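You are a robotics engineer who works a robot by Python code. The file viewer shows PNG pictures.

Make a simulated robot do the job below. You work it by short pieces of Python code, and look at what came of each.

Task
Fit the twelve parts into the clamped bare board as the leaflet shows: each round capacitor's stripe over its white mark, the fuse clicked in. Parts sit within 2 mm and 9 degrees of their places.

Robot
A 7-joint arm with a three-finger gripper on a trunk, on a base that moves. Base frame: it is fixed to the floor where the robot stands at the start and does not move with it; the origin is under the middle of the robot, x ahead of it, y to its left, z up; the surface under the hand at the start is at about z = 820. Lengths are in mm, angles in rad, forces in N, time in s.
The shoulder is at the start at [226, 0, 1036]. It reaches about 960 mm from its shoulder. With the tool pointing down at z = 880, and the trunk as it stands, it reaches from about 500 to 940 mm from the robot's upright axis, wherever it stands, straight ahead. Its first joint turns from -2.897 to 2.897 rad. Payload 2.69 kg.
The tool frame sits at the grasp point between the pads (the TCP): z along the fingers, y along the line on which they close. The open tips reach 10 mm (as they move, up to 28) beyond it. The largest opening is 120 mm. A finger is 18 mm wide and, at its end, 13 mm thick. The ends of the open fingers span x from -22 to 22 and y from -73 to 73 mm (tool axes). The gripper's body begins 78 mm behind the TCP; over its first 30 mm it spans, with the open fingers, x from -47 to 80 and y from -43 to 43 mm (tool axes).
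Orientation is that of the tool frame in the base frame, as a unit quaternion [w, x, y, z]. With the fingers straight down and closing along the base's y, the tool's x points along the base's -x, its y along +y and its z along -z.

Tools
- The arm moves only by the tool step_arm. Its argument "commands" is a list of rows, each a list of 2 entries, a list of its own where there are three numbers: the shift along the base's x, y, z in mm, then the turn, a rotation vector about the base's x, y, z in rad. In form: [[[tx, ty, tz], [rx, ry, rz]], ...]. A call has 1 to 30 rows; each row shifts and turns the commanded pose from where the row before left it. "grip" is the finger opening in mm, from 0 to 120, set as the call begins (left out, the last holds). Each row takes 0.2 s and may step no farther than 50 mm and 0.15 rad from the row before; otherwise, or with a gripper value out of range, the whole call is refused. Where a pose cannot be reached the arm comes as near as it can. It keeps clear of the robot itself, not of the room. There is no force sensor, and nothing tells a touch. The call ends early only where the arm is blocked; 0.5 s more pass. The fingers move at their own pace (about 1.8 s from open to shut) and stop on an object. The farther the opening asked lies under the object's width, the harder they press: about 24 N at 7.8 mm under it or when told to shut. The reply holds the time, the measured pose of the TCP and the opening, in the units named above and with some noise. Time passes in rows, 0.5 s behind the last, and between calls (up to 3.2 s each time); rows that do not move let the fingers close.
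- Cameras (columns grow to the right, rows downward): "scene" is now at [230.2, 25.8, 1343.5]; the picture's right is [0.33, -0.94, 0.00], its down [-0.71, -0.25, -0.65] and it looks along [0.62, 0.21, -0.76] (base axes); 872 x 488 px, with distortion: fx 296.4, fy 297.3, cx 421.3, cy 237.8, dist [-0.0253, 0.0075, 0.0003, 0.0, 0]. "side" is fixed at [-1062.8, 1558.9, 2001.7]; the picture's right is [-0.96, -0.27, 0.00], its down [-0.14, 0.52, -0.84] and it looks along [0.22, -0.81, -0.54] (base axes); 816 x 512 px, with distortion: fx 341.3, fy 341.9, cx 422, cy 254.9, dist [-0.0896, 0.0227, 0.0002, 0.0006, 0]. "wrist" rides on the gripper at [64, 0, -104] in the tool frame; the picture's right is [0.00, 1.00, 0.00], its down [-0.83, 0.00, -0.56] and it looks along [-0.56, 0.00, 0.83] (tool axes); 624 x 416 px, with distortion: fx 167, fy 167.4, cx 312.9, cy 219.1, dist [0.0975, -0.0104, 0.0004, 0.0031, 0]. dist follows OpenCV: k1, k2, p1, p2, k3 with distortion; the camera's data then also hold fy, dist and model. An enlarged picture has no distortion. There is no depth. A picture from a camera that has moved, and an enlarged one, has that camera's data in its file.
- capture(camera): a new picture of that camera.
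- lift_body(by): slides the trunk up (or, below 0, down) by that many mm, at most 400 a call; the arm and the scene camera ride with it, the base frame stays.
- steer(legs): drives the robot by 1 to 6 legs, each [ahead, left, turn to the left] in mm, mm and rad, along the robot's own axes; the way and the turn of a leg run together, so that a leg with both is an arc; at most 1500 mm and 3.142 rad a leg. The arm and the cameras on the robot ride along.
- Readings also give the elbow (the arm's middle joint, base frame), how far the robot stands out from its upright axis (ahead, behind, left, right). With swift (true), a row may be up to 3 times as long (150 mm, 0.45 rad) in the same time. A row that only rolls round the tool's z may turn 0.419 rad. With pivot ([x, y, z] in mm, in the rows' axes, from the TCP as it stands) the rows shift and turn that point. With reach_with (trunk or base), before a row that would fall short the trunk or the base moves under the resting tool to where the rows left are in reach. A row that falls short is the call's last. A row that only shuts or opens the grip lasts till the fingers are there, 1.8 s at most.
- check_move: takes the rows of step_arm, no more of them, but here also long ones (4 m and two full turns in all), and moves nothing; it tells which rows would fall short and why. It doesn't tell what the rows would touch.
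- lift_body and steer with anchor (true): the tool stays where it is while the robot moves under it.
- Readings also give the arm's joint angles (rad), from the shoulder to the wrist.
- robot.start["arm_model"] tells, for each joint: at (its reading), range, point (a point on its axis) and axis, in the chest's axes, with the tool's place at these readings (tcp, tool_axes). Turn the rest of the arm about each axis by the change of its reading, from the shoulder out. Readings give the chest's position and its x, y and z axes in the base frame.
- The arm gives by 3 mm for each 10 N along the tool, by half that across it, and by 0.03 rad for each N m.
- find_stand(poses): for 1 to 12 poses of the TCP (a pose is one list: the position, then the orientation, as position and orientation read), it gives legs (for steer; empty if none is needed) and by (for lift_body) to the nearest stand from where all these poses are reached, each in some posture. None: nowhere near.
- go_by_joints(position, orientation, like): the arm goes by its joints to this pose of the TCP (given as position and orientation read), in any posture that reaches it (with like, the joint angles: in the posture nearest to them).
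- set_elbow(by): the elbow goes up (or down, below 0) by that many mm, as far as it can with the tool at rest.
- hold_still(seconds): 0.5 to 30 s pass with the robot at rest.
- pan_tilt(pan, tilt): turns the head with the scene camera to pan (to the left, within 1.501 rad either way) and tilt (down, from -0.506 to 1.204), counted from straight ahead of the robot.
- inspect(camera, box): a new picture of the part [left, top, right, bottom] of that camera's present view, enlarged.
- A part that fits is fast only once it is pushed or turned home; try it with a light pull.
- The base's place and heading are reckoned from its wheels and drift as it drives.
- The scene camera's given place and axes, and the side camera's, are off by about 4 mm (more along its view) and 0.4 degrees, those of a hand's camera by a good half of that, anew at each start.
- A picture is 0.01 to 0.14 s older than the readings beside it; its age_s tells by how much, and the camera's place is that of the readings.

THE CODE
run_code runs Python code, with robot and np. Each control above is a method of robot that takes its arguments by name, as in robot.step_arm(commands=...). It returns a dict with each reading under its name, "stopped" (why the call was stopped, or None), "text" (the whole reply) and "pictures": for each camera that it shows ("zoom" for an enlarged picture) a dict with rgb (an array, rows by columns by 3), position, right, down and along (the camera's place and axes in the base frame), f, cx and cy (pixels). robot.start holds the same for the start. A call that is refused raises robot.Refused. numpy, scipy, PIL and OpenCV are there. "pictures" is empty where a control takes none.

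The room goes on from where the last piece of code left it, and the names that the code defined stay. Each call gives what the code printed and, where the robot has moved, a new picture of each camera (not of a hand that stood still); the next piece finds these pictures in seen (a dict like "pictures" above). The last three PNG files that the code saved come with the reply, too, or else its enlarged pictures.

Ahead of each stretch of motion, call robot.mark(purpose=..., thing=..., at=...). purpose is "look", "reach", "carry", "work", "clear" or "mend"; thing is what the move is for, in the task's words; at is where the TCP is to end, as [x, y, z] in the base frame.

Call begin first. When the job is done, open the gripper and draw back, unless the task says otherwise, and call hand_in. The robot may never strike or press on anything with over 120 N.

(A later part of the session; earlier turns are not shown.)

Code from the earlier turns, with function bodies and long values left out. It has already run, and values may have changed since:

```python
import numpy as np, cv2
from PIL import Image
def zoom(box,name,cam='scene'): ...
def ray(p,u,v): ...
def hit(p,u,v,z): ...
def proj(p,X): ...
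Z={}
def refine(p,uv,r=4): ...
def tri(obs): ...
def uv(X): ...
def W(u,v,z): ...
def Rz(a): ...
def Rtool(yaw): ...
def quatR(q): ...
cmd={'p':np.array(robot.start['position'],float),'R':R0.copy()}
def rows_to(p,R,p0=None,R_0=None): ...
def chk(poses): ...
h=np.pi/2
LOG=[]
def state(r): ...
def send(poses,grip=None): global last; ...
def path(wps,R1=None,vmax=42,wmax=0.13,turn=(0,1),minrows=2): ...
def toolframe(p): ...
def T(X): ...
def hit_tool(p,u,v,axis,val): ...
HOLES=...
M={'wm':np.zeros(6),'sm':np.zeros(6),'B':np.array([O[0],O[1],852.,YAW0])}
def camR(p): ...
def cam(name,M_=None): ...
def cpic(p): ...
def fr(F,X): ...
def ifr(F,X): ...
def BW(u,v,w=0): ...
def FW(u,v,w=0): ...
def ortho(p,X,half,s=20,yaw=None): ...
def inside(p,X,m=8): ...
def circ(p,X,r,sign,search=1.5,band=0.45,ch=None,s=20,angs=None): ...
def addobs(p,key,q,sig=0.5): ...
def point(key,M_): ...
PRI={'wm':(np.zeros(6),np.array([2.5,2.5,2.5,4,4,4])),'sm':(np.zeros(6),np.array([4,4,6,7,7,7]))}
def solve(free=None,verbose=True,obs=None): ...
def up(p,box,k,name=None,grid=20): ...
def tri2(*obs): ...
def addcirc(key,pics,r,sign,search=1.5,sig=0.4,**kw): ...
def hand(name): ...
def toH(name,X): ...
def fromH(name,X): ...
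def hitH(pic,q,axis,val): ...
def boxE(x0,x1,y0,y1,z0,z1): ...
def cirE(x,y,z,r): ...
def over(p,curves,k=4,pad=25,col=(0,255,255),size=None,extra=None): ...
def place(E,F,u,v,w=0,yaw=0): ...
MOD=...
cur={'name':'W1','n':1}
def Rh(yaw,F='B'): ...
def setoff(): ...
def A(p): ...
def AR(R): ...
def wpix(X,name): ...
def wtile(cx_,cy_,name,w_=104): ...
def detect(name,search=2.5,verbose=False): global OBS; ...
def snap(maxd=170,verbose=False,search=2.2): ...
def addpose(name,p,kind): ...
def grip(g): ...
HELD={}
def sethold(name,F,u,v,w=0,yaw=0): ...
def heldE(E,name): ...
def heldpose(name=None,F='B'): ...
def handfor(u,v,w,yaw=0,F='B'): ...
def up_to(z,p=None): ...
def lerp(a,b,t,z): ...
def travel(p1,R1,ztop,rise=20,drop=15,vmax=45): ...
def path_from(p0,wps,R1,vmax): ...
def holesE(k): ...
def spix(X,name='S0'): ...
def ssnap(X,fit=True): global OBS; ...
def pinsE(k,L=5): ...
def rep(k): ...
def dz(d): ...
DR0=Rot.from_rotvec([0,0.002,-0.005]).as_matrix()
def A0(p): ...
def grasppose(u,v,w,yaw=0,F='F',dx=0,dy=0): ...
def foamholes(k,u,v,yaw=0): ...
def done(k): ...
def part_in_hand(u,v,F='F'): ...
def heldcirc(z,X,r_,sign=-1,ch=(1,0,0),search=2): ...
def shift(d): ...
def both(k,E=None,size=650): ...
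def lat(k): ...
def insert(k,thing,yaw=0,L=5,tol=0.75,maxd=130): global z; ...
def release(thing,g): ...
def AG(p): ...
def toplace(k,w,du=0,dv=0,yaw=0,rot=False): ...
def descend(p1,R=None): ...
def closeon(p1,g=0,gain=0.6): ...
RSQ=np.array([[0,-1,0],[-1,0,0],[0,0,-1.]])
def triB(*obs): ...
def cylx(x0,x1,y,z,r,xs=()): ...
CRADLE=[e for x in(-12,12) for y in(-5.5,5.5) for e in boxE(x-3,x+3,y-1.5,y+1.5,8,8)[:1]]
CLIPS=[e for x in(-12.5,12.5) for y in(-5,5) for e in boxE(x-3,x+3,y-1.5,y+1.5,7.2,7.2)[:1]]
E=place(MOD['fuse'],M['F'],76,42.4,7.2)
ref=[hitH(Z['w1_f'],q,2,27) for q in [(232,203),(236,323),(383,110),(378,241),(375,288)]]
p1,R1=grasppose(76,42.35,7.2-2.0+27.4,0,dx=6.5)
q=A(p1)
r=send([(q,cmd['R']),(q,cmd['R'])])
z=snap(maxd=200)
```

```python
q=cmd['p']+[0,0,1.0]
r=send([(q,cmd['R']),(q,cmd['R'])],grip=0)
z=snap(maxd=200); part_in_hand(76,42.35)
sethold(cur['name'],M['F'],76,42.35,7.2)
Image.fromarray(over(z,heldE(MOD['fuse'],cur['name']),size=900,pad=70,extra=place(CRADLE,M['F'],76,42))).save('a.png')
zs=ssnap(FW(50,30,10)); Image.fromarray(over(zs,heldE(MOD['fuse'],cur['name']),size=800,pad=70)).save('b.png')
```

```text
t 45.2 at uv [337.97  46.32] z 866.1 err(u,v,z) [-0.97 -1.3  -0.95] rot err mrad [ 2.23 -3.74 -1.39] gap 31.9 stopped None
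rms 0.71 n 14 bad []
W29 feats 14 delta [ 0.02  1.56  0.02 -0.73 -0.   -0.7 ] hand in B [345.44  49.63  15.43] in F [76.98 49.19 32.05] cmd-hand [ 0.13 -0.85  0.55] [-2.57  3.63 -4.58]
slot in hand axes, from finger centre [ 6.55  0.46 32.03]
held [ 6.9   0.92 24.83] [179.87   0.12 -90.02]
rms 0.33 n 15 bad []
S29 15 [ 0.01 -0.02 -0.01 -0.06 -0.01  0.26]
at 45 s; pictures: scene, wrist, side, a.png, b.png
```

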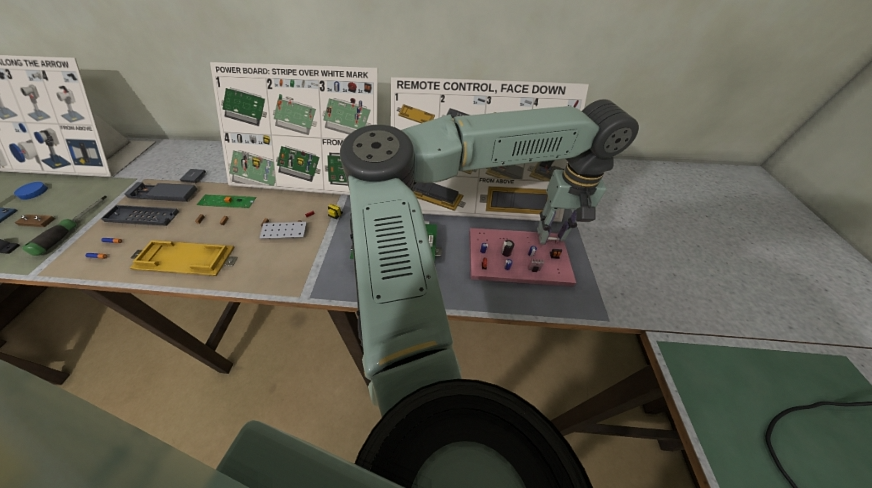

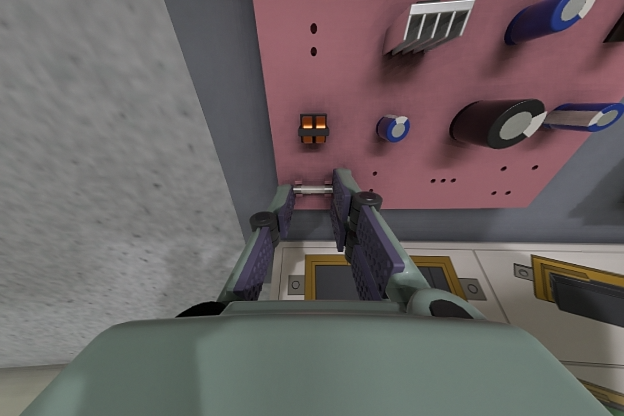

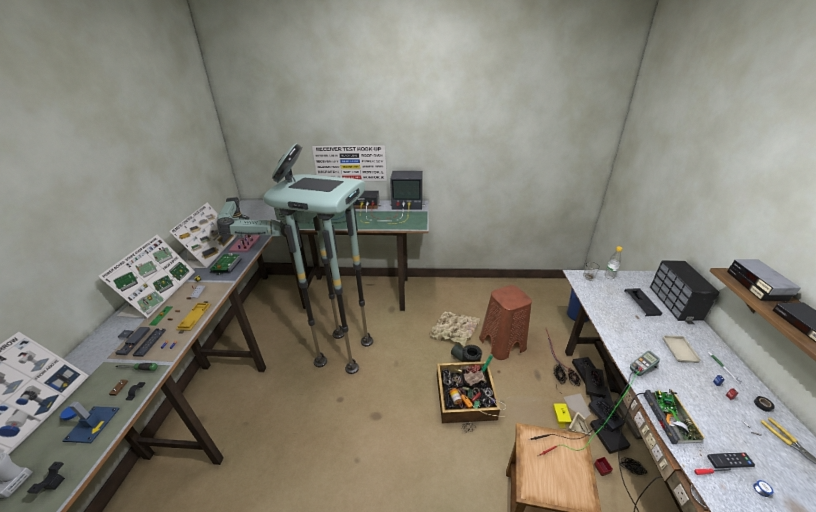

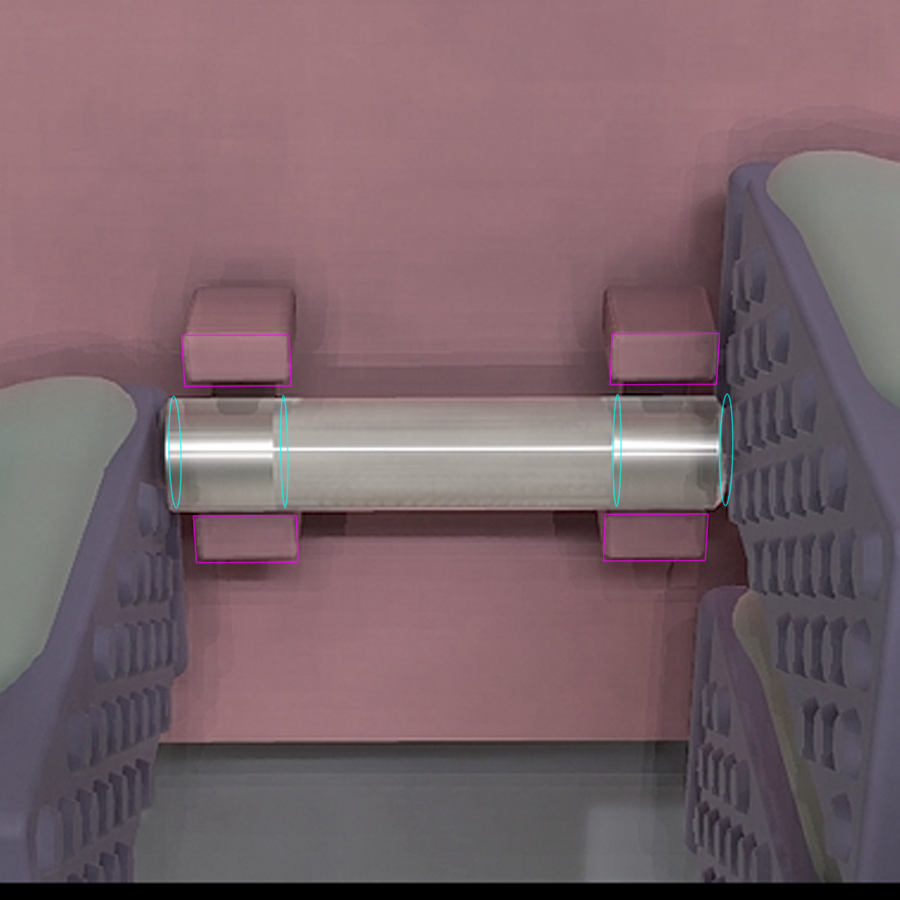

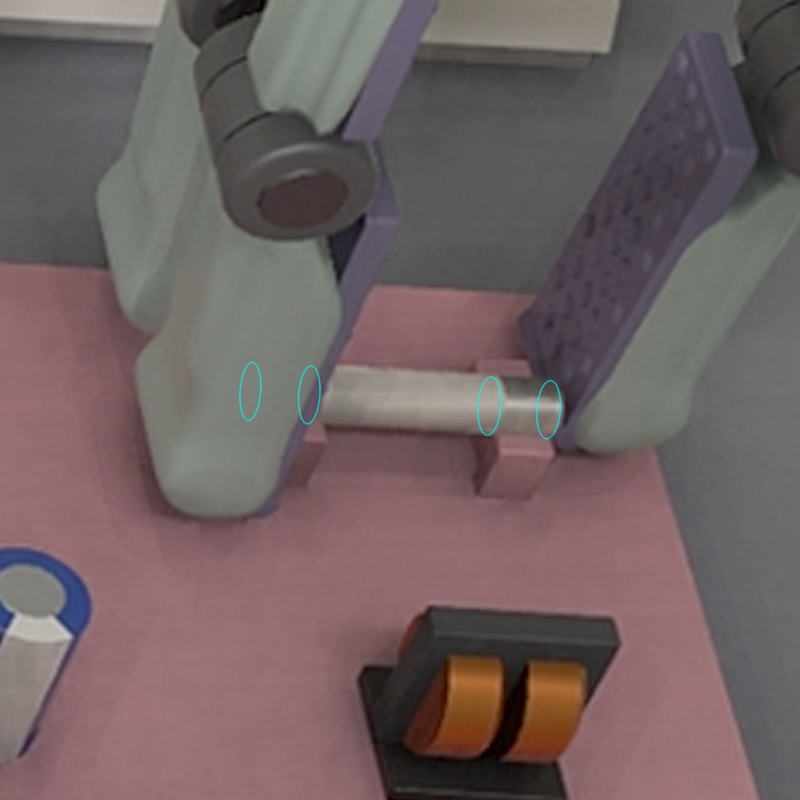

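```python
HELD['p']=np.array([6.8,0.45,24.83]); HELD['R']=RSQ.copy()
M['g_fuse']=np.array([-28.5,39.5]); PRI['g_fuse']=(M['g_fuse'].copy(),np.array([.02,.02])); HOLES['fuse']=[]
_travel=travel
def travel(p1,R1,ztop,rise=20,drop=15,vmax=45):
    rows=_travel(p1,R1,ztop,rise,drop,vmax); a=rows[-2][0]; b=rows[-1][0]
    return rows[:-1]+[(a+(b-a)*f,R1) for f in (0.6,0.92,1)]
p1,R1=handfor(*M['g_fuse'],15.5)
robot.mark(purpose='carry',thing='fuse',at=handfor(*M['g_fuse'],6.6)[0].tolist())
r=send(travel(A0(p1)+[0,-0.6,0.8],DR0@R1,915,rise=16,drop=12))
z=snap(maxd=150); rep('fuse')
zs=ssnap(BW(-20,20,10))
def fuseview():
    ex=place(CLIPS,M['B'],*M['g_fuse']); E=heldE(MOD['fuse'],cur['name'])
    Image.fromarray(np.hstack([over(zs,E,size=700,pad=45,extra=ex),over(z,E,size=700,pad=45,extra=ex)])).save('a.png')
fuseview()
```

```text
t 49.1 at uv [-36.61  44.42] z 890.5 err(u,v,z) [-2.37  1.38 -0.09] rot err mrad [-0.26 -0.02 -1.8 ] gap 31.9 stopped None
rms 0.29 n 21 bad []
W30 feats 21 delta [ 0.41  0.43 -0.36  1.17  0.46 -0.22] hand in B [-28.99  46.02  40.21] in F [-297.45   45.43   56.82] cmd-hand [ 0.51 -2.04 -0.68] [ 0.84 -2.16 -4.55]
part off place (u,v,w) [-0.95 -0.38 15.41] angles [-0.24  0.01 -0.03]
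rms 0.19 n 21 bad []
S30 21 [ 0.1   0.05 -0.33 -0.03  0.09  0.06]
at 49 s; pictures: scene, wrist, side, a.png
```

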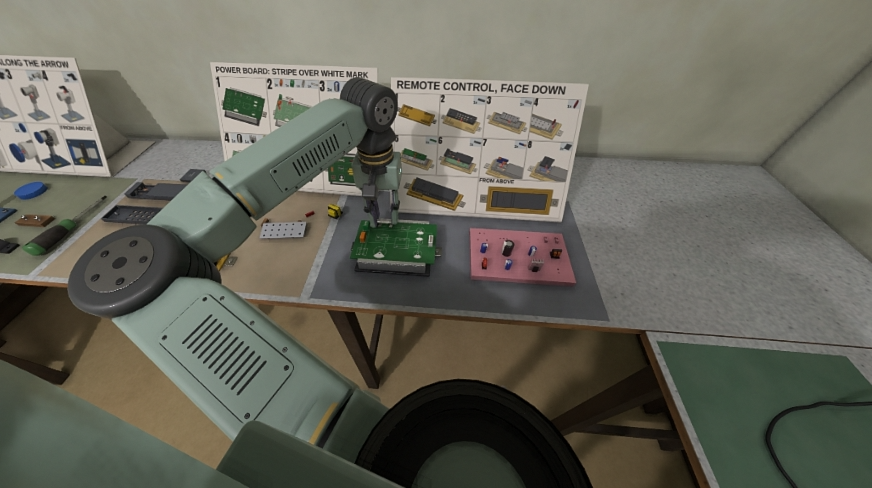

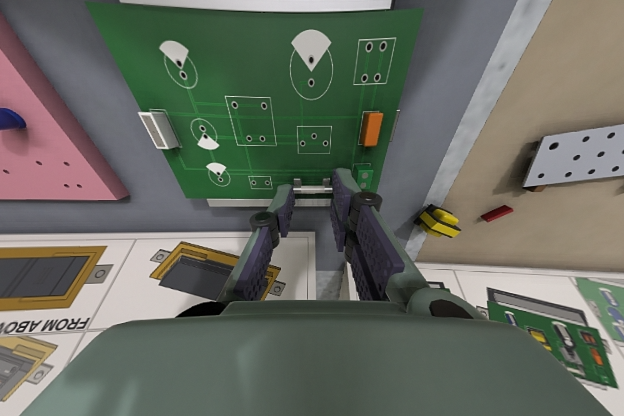

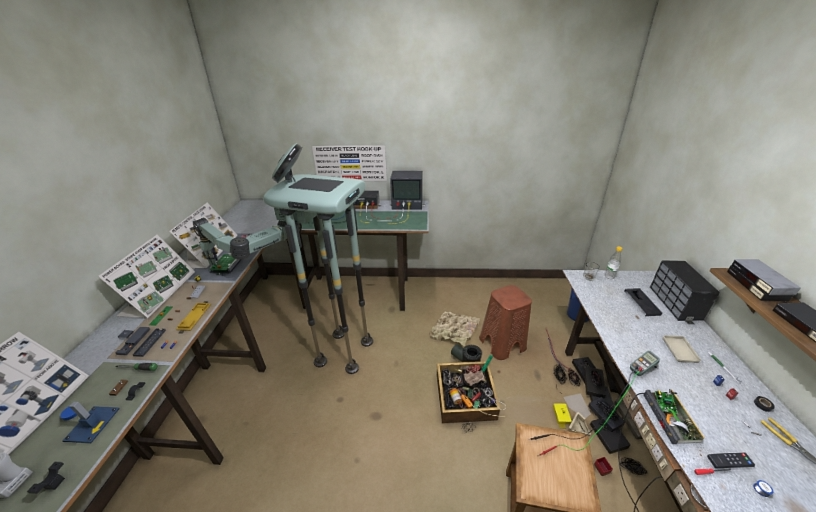

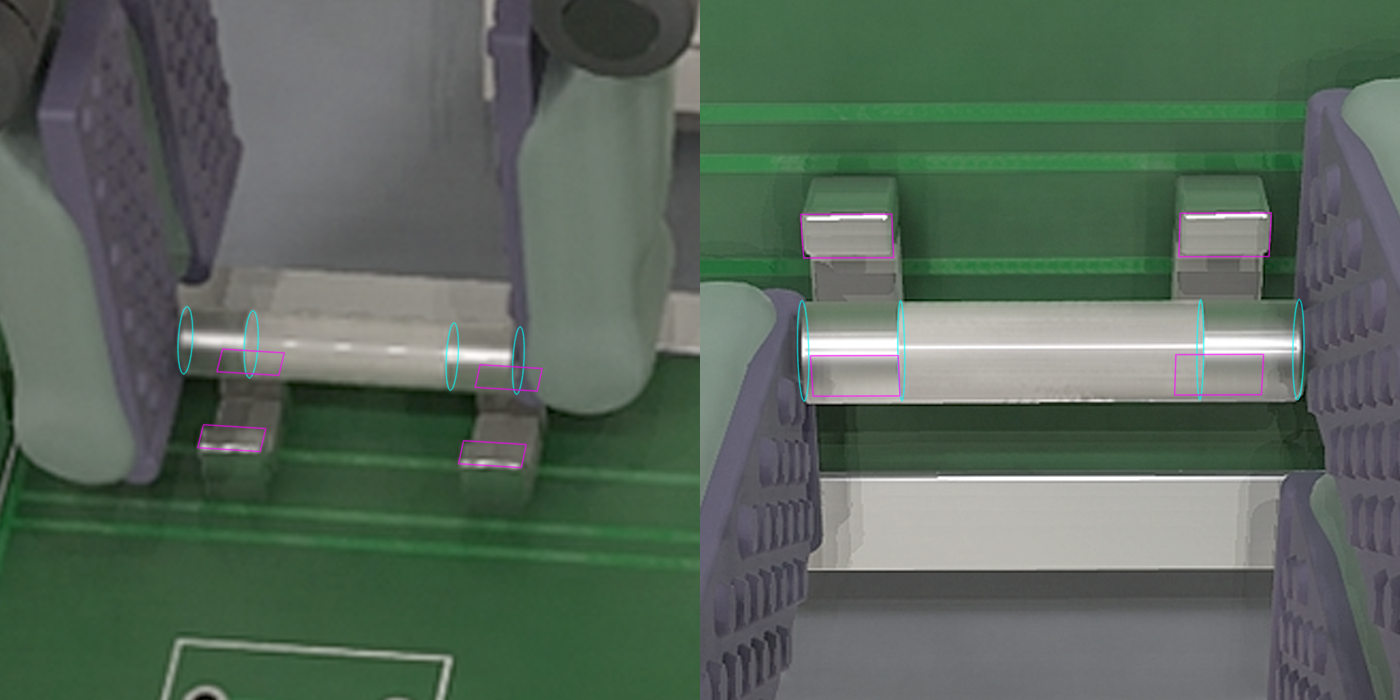

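```python
GAIN=0.65
r=send([toplace('fuse',13),toplace('fuse',11.0)])
z=snap(maxd=150); rep('fuse')
zs=ssnap(BW(-20,20,10)); fuseview()
```

```text
t 49.8 at uv [-35.09  43.1 ] z 886.8 err(u,v,z) [-1.47 -0.19  0.62] rot err mrad [ 1.98 -1.75 -1.81] gap 31.9 stopped None
rms 0.27 n 21 bad []
W31 feats 21 delta [-0.35 -1.13  0.49  0.81 -0.11  0.35] hand in B [-28.1   46.11  36.3 ] in F [-296.56   45.51   52.91] cmd-hand [ 0.6  -1.73 -1.17] [-0.43  1.75 -4.08]
part off place (u,v,w) [-0.07 -0.2  11.47] angles [-0.01  0.03 -0.05]
rms 0.2 n 21 bad []
S31 21 [ 0.13  0.04 -0.32 -0.03  0.13  0.07]
at 50 s; pictures: scene, wrist, side, a.png
```

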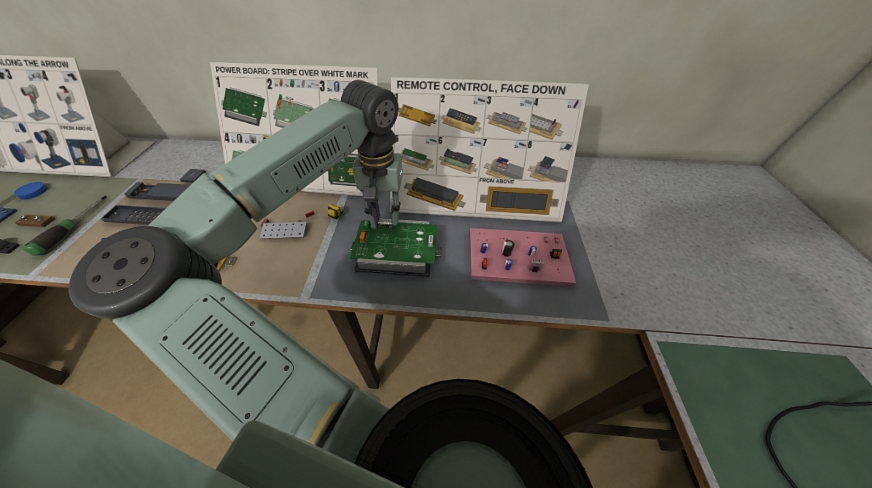

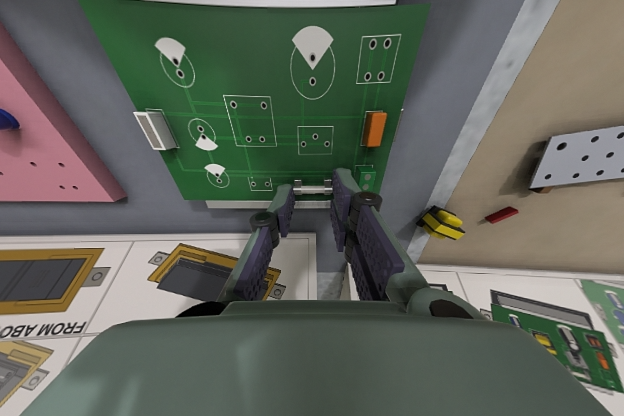

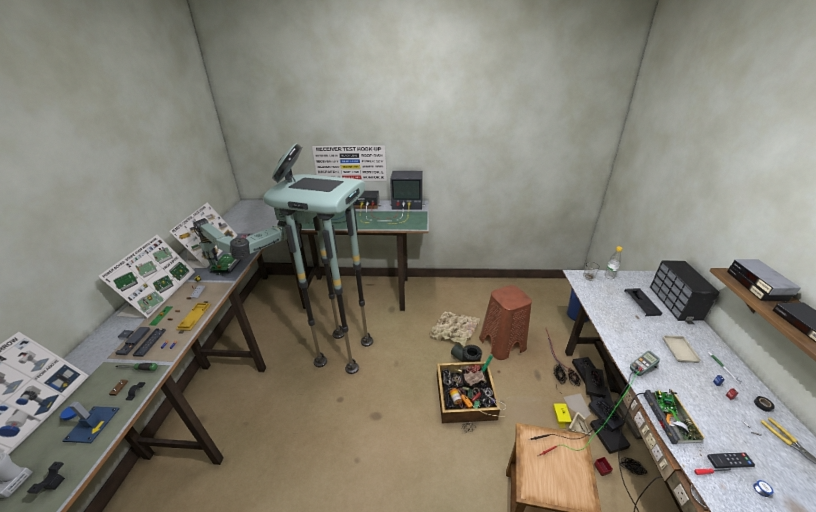

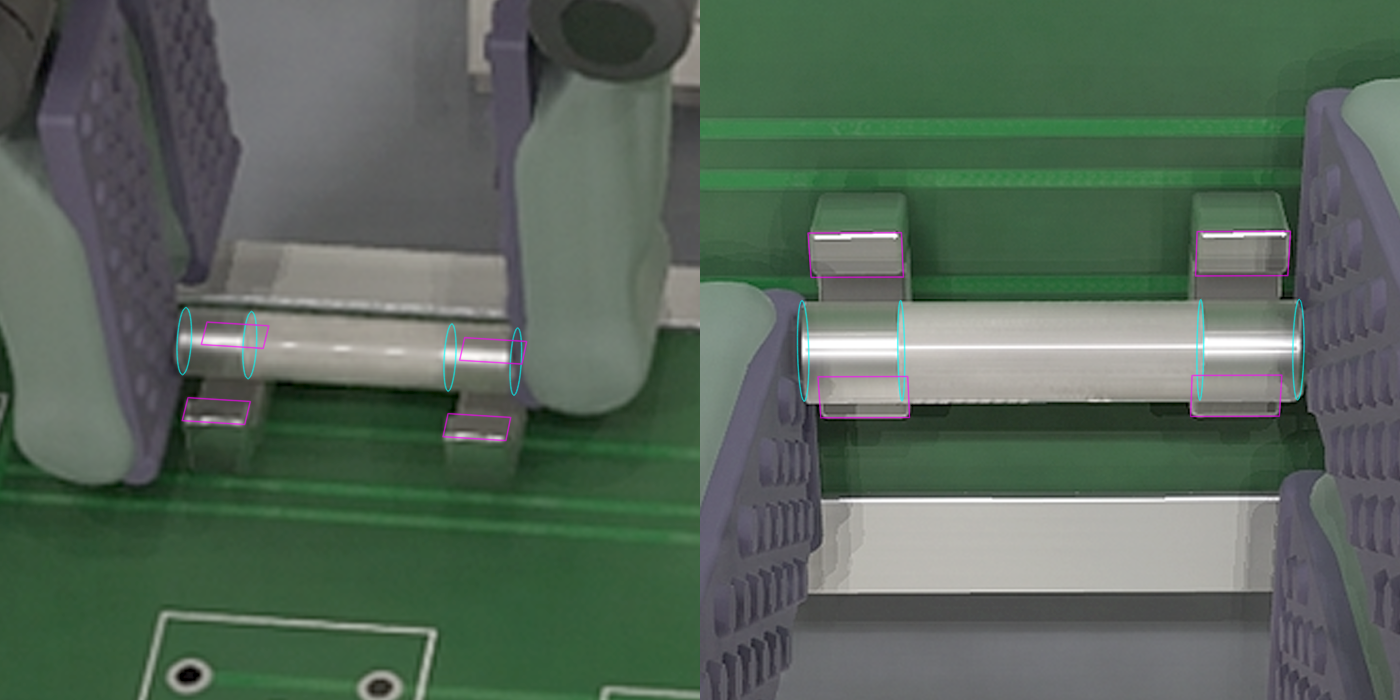

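```python
robot.mark(purpose='work',thing='fuse',at=handfor(*M['g_fuse'],6.6)[0].tolist())
r=send([dz(-2),dz(-4),dz(-6)])
z=snap(maxd=150); rep('fuse')
zs=ssnap(BW(-20,20,10)); fuseview()
```

```text
t 50.7 at uv [-34.66  42.78] z 882.2 err(u,v,z) [-1.03 -0.51  2.02] rot err mrad [-2.49  1.72 -1.8 ] gap 31.9 stopped None
rms 0.29 n 21 bad []
W32 feats 21 delta [-0.48  0.05 -0.37  1.77  0.84 -0.84] hand in B [-27.95  46.3   31.82] in F [-296.41   45.71   48.43] cmd-hand [ 0.37 -1.64 -2.7 ] [ 0.43 -2.05 -4.16]
part off place (u,v,w) [ 0.07 -0.1   7.02] angles [-0.23  0.03 -0.05]
rms 0.2 n 21 bad []
S32 21 [ 0.11  0.04 -0.32 -0.02  0.11  0.09]
at 51 s; pictures: scene, wrist, side, a.png
```

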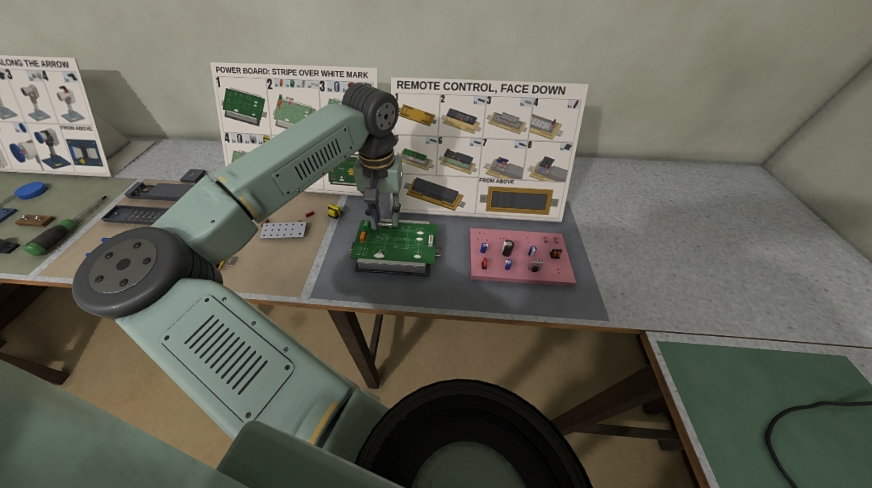

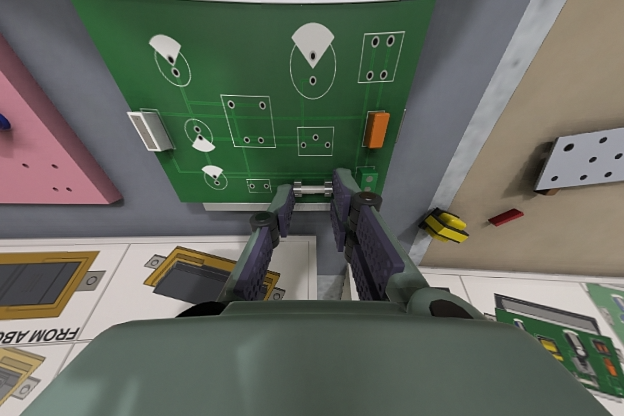

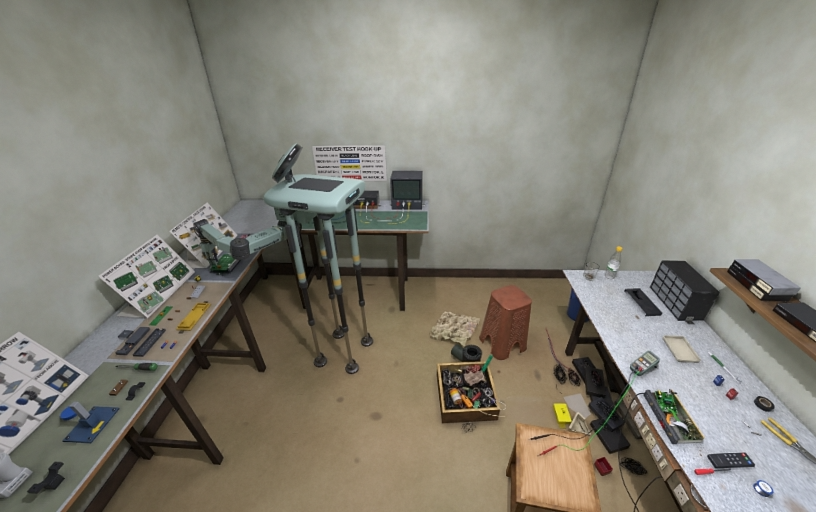

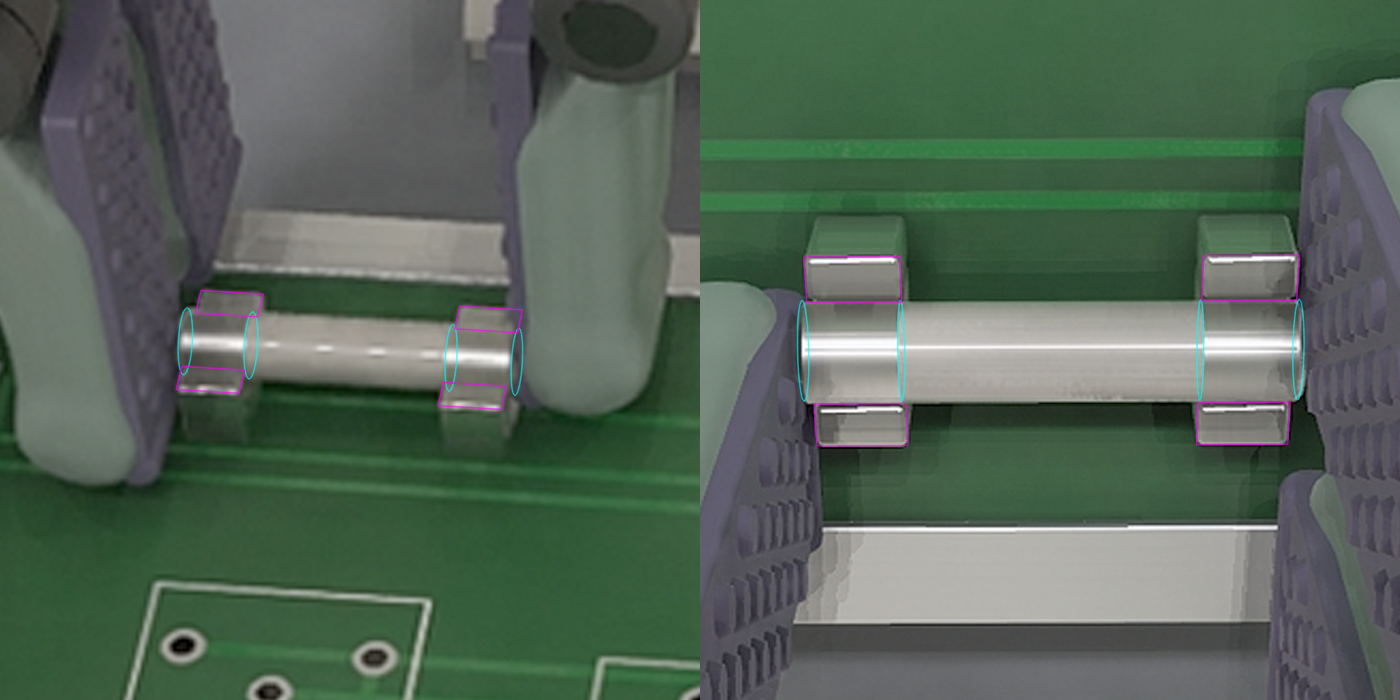

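```python
r=send([dz(-2),dz(-4)])
z=snap(maxd=150); rep('fuse')
zs=ssnap(BW(-20,20,10)); fuseview()
```

```text
t 51.2 at uv [-34.58  42.66] z 881.9 err(u,v,z) [-0.96 -0.63  5.72] rot err mrad [-0.25 -0.02  0.18] gap 31.9 stopped None
rms 0.23 n 21 bad []
W33 feats 21 delta [-0.23 -0.35  0.64  0.07  0.3  -0.55] hand in B [-27.94  46.23  31.49] in F [-296.4    45.64   48.1 ] cmd-hand [ 0.44 -1.61 -6.37] [-0.68 -0.19 -4.88]
part off place (u,v,w) [ 0.08 -0.12  6.67] angles [-0.11  0.07 -0.01]
rms 0.22 n 21 bad []
S33 21 [ 0.16  0.03 -0.23 -0.07  0.16  0.08]
at 51 s; pictures: scene, wrist, side, a.png
```

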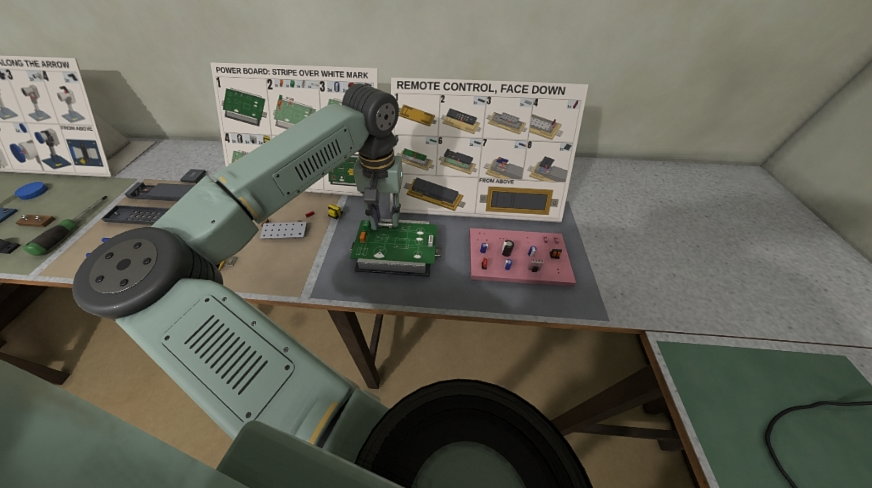

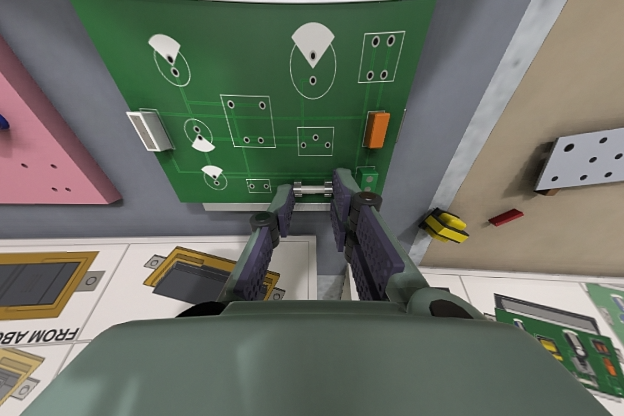

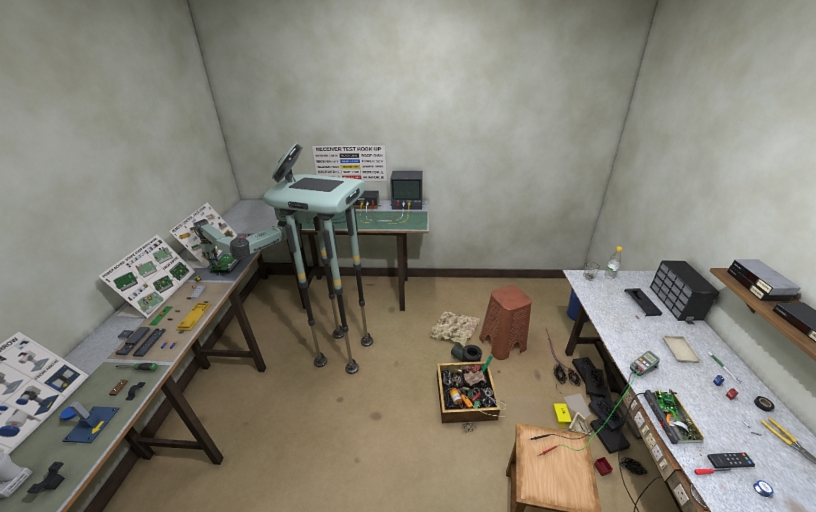

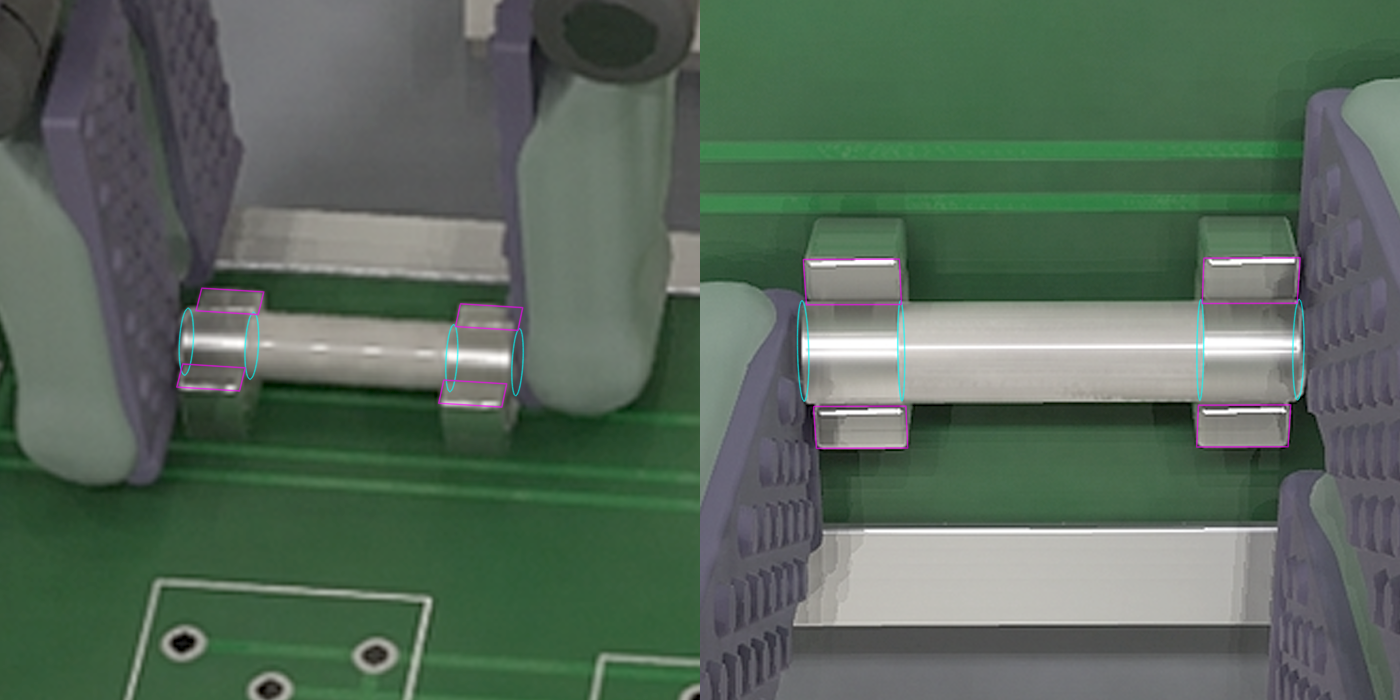

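```python
r=send([dz(4.5),dz(7.0)])
z=snap(maxd=150); rep('fuse')
zs=ssnap(BW(-20,20,10)); fuseview()
```

```text
t 51.9 at uv [-34.56  42.75] z 882.1 err(u,v,z) [-0.94 -0.53 -1.08] rot err mrad [-0.76  3.95 -1.8 ] gap 31.9 stopped None
rms 0.29 n 21 bad []
W34 feats 21 delta [ 0.08 -0.3  -0.55  0.18 -0.39  0.86] hand in B [-27.91  46.32  31.61] in F [-296.36   45.73   48.22] cmd-hand [ 0.34 -1.6   0.52] [-0.48 -3.48 -4.45]
part off place (u,v,w) [ 0.09 -0.11  6.81] angles [-0.3   0.1  -0.03]
rms 0.23 n 21 bad []
S34 21 [ 0.11  0.04 -0.37 -0.02  0.07  0.04]
at 52 s; pictures: scene, wrist, side, a.png
```

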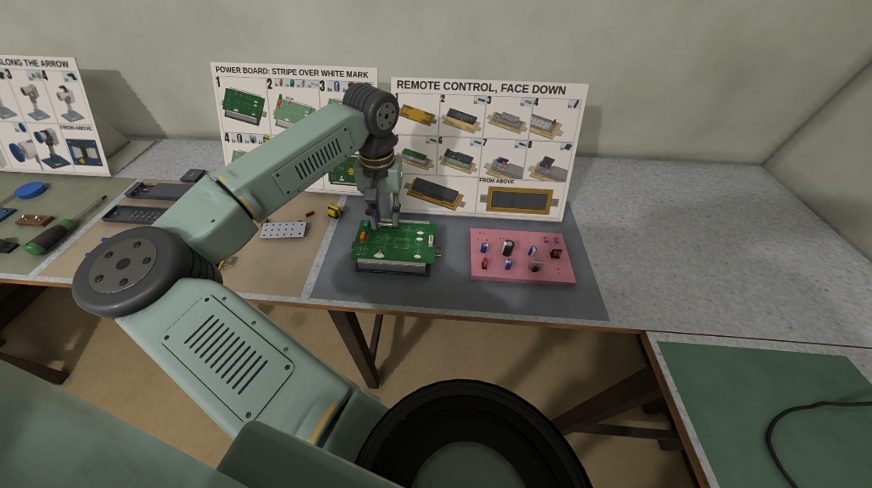

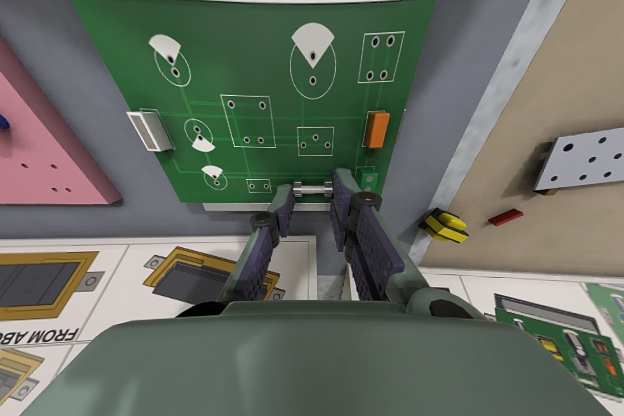

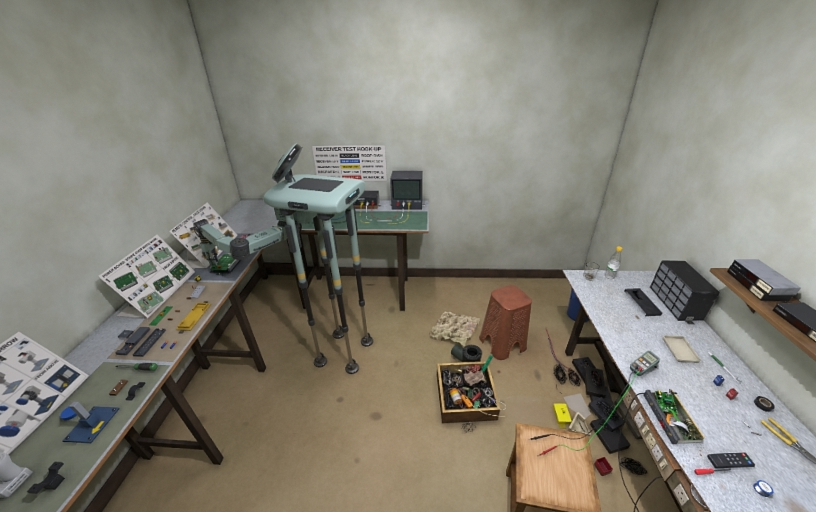

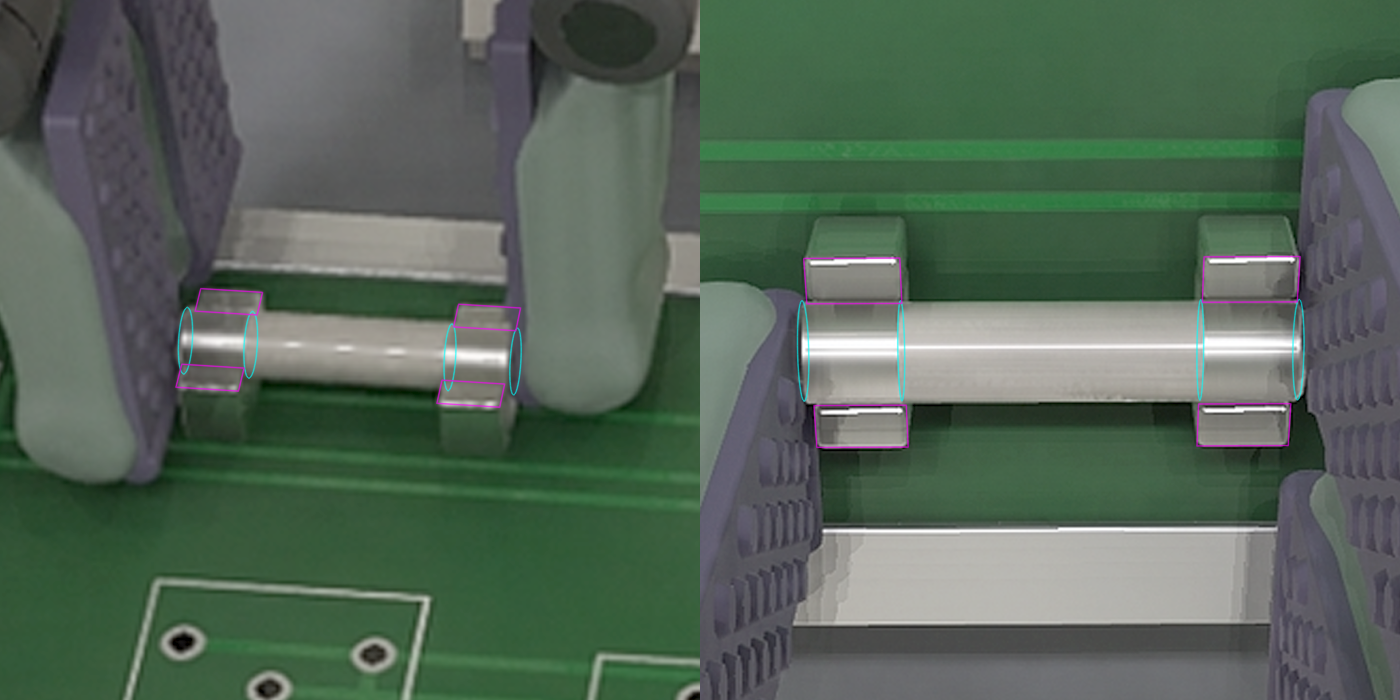

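```python
robot.mark(purpose='clear',thing='fuse',at=(cmd['p']+[0,0,20]).tolist())
r=grip(37)
z=snap(maxd=150); rep('fuse')
E=place(MOD['fuse'],M['B'],*M['g_fuse'],6.7); ex=place(CLIPS,M['B'],*M['g_fuse'])
zs=ssnap(BW(-20,20,10))
Image.fromarray(np.hstack([over(zs,E,size=700,pad=45,extra=ex),over(z,E,size=700,pad=45,extra=ex)])).save('a.png')
def capE(R=6.4,H=21,rt=3.52):
    return cirE(0,0,0,R)+cirE(0,0,H-0.3,R)+cirE(0,0,H+.15,rt)+[np.array([[s*rt*.5,-rt*.866,H+.1],[s*(R+.3)*.5,-(R+.3)*.866,H+.1]]) for s in(-1,1)]
Image.fromarray(np.hstack([over(Z['w1_e'],place(capE(),M['F'],26,0),size=450,pad=8),over(Z['w1_d'],place(capE(),M['F'],-77,0,0,h),size=450,pad=8),over(Z['w1_d'],place(capE(11,30,5.97),M['F'],-27,0,0,-h),size=450,pad=8)])).save('b.png')
```

```text
t 52.7 at uv [-34.99  43.48] z 884.3 err(u,v,z) [-1.37  0.2   1.12] rot err mrad [-0.76  3.95 -1.8 ] gap 37.0 stopped None
rms 0.26 n 21 bad []
W35 feats 21 delta [ 0.37 -0.16 -0.86  0.8   1.77  0.34] hand in B [-27.29  46.25  33.15] in F [-295.74   45.66   49.77] cmd-hand [ 0.25 -0.98 -1.03] [-0.76 -3.32 -4.13]
part off place (u,v,w) [ 0.71 -0.17  8.36] angles [-0.28  0.12 -0.05]
rms 0.21 n 21 bad []
S35 21 [ 0.12  0.02 -0.32 -0.02  0.07  0.06]
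at 53 s; pictures: scene, wrist, side, a.png, b.png
```

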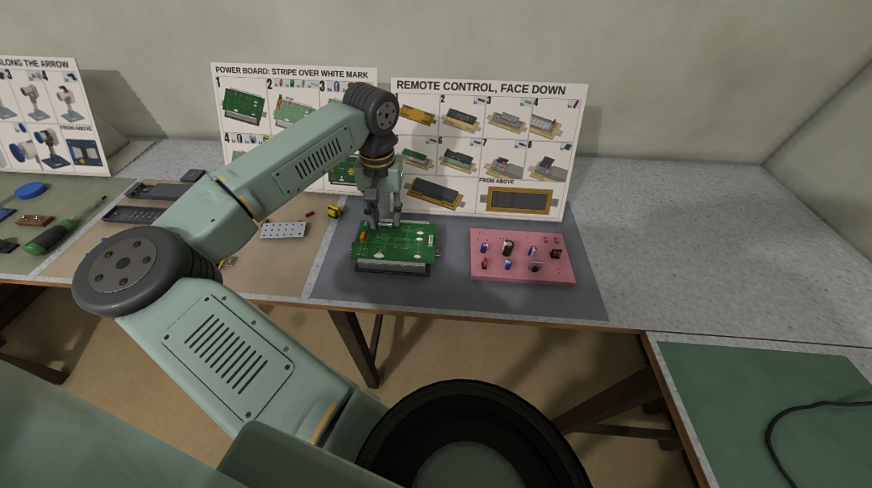

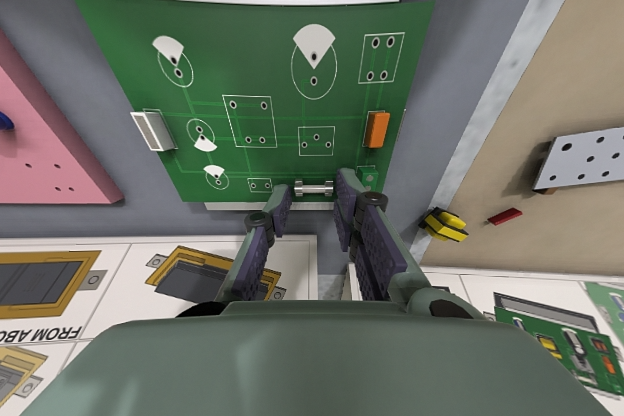

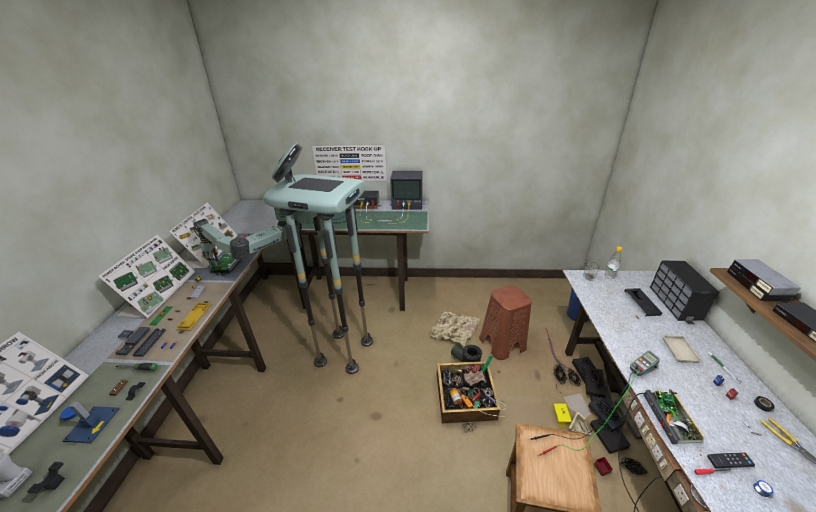

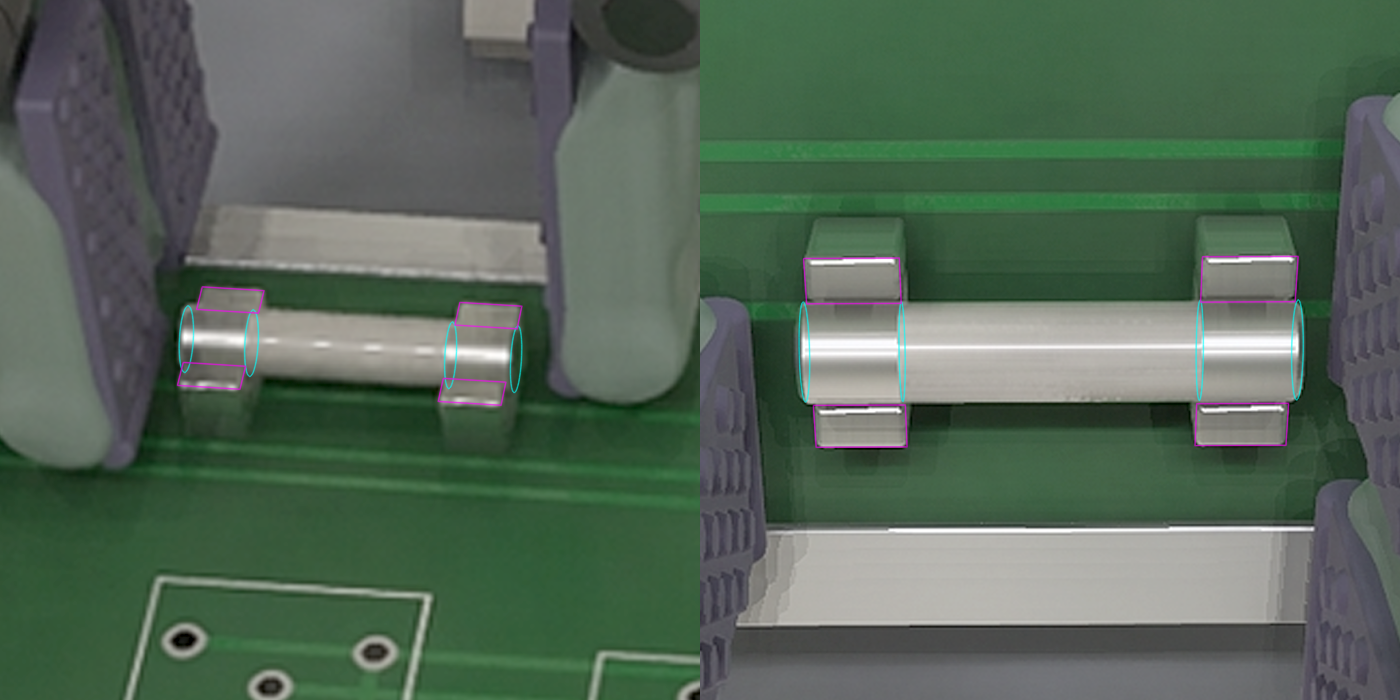

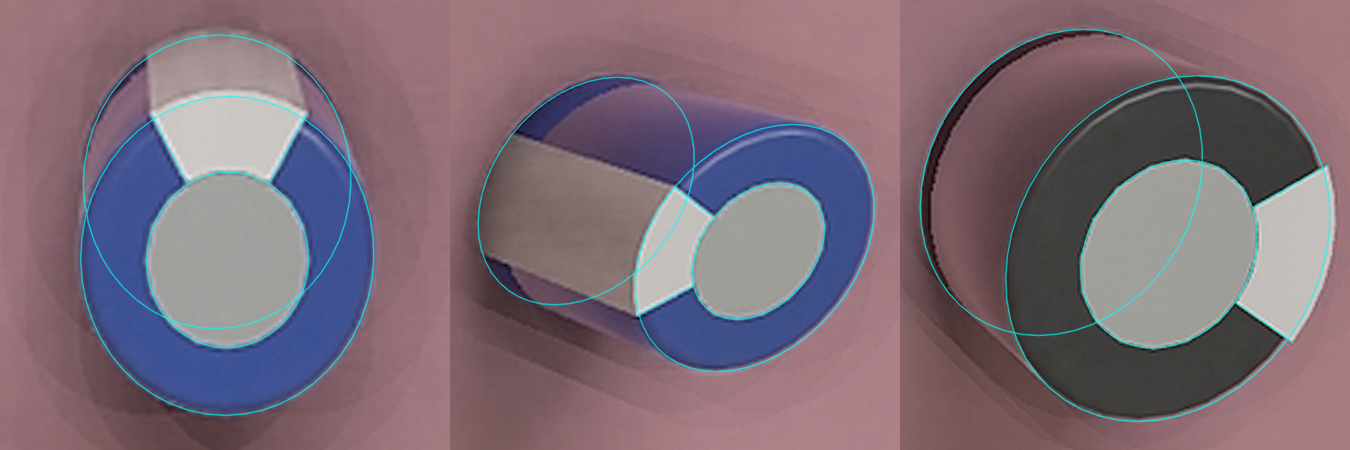

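```python
for k in('c1','c2','c3'): MOD[k]=capE()
MOD['big']=capE(11,30,5.97)
D=np.radians
p1,R1=grasppose(-77,0,10+27.1,D(-20),dy=0.7)
robot.mark(purpose='reach',thing='blue capacitor',at=p1.tolist())
r=send(travel(A0(p1)+[0,0,17],DR0@R1,915,rise=20,drop=10))
z=snap(maxd=170); part_in_hand(-77,0)
Image.fromarray(over(z,place(MOD['c2'],M['F'],-77,0,0,h),size=650,pad=50)).save('a.png')
Z['tor36']=wtile(*wpix(FW(-77,-40,10),cur['name']),cur['name']); Image.fromarray(Z['tor36']['rgb']).save('b.png')
```

```text
t 55.6 at uv [185.06  -1.88] z 888.2 err(u,v,z) [-0.94  0.17  1.25] rot err mrad [2.19 1.9  0.95] gap 37.0 stopped None
rms 0.35 n 18 bad []
W36 feats 18 delta [-0.83 -0.62  0.05 -0.66 -0.83 -0.13] hand in B [192.4    0.6   36.99] in F [-76.04   0.1   53.61] cmd-hand [-0.08 -0.87 -1.11] [-1.99 -1.93 -6.62]
slot in hand axes, from finger centre [-0.17  0.34 53.61]
at 56 s; pictures: scene, wrist, side, a.png, b.png
```

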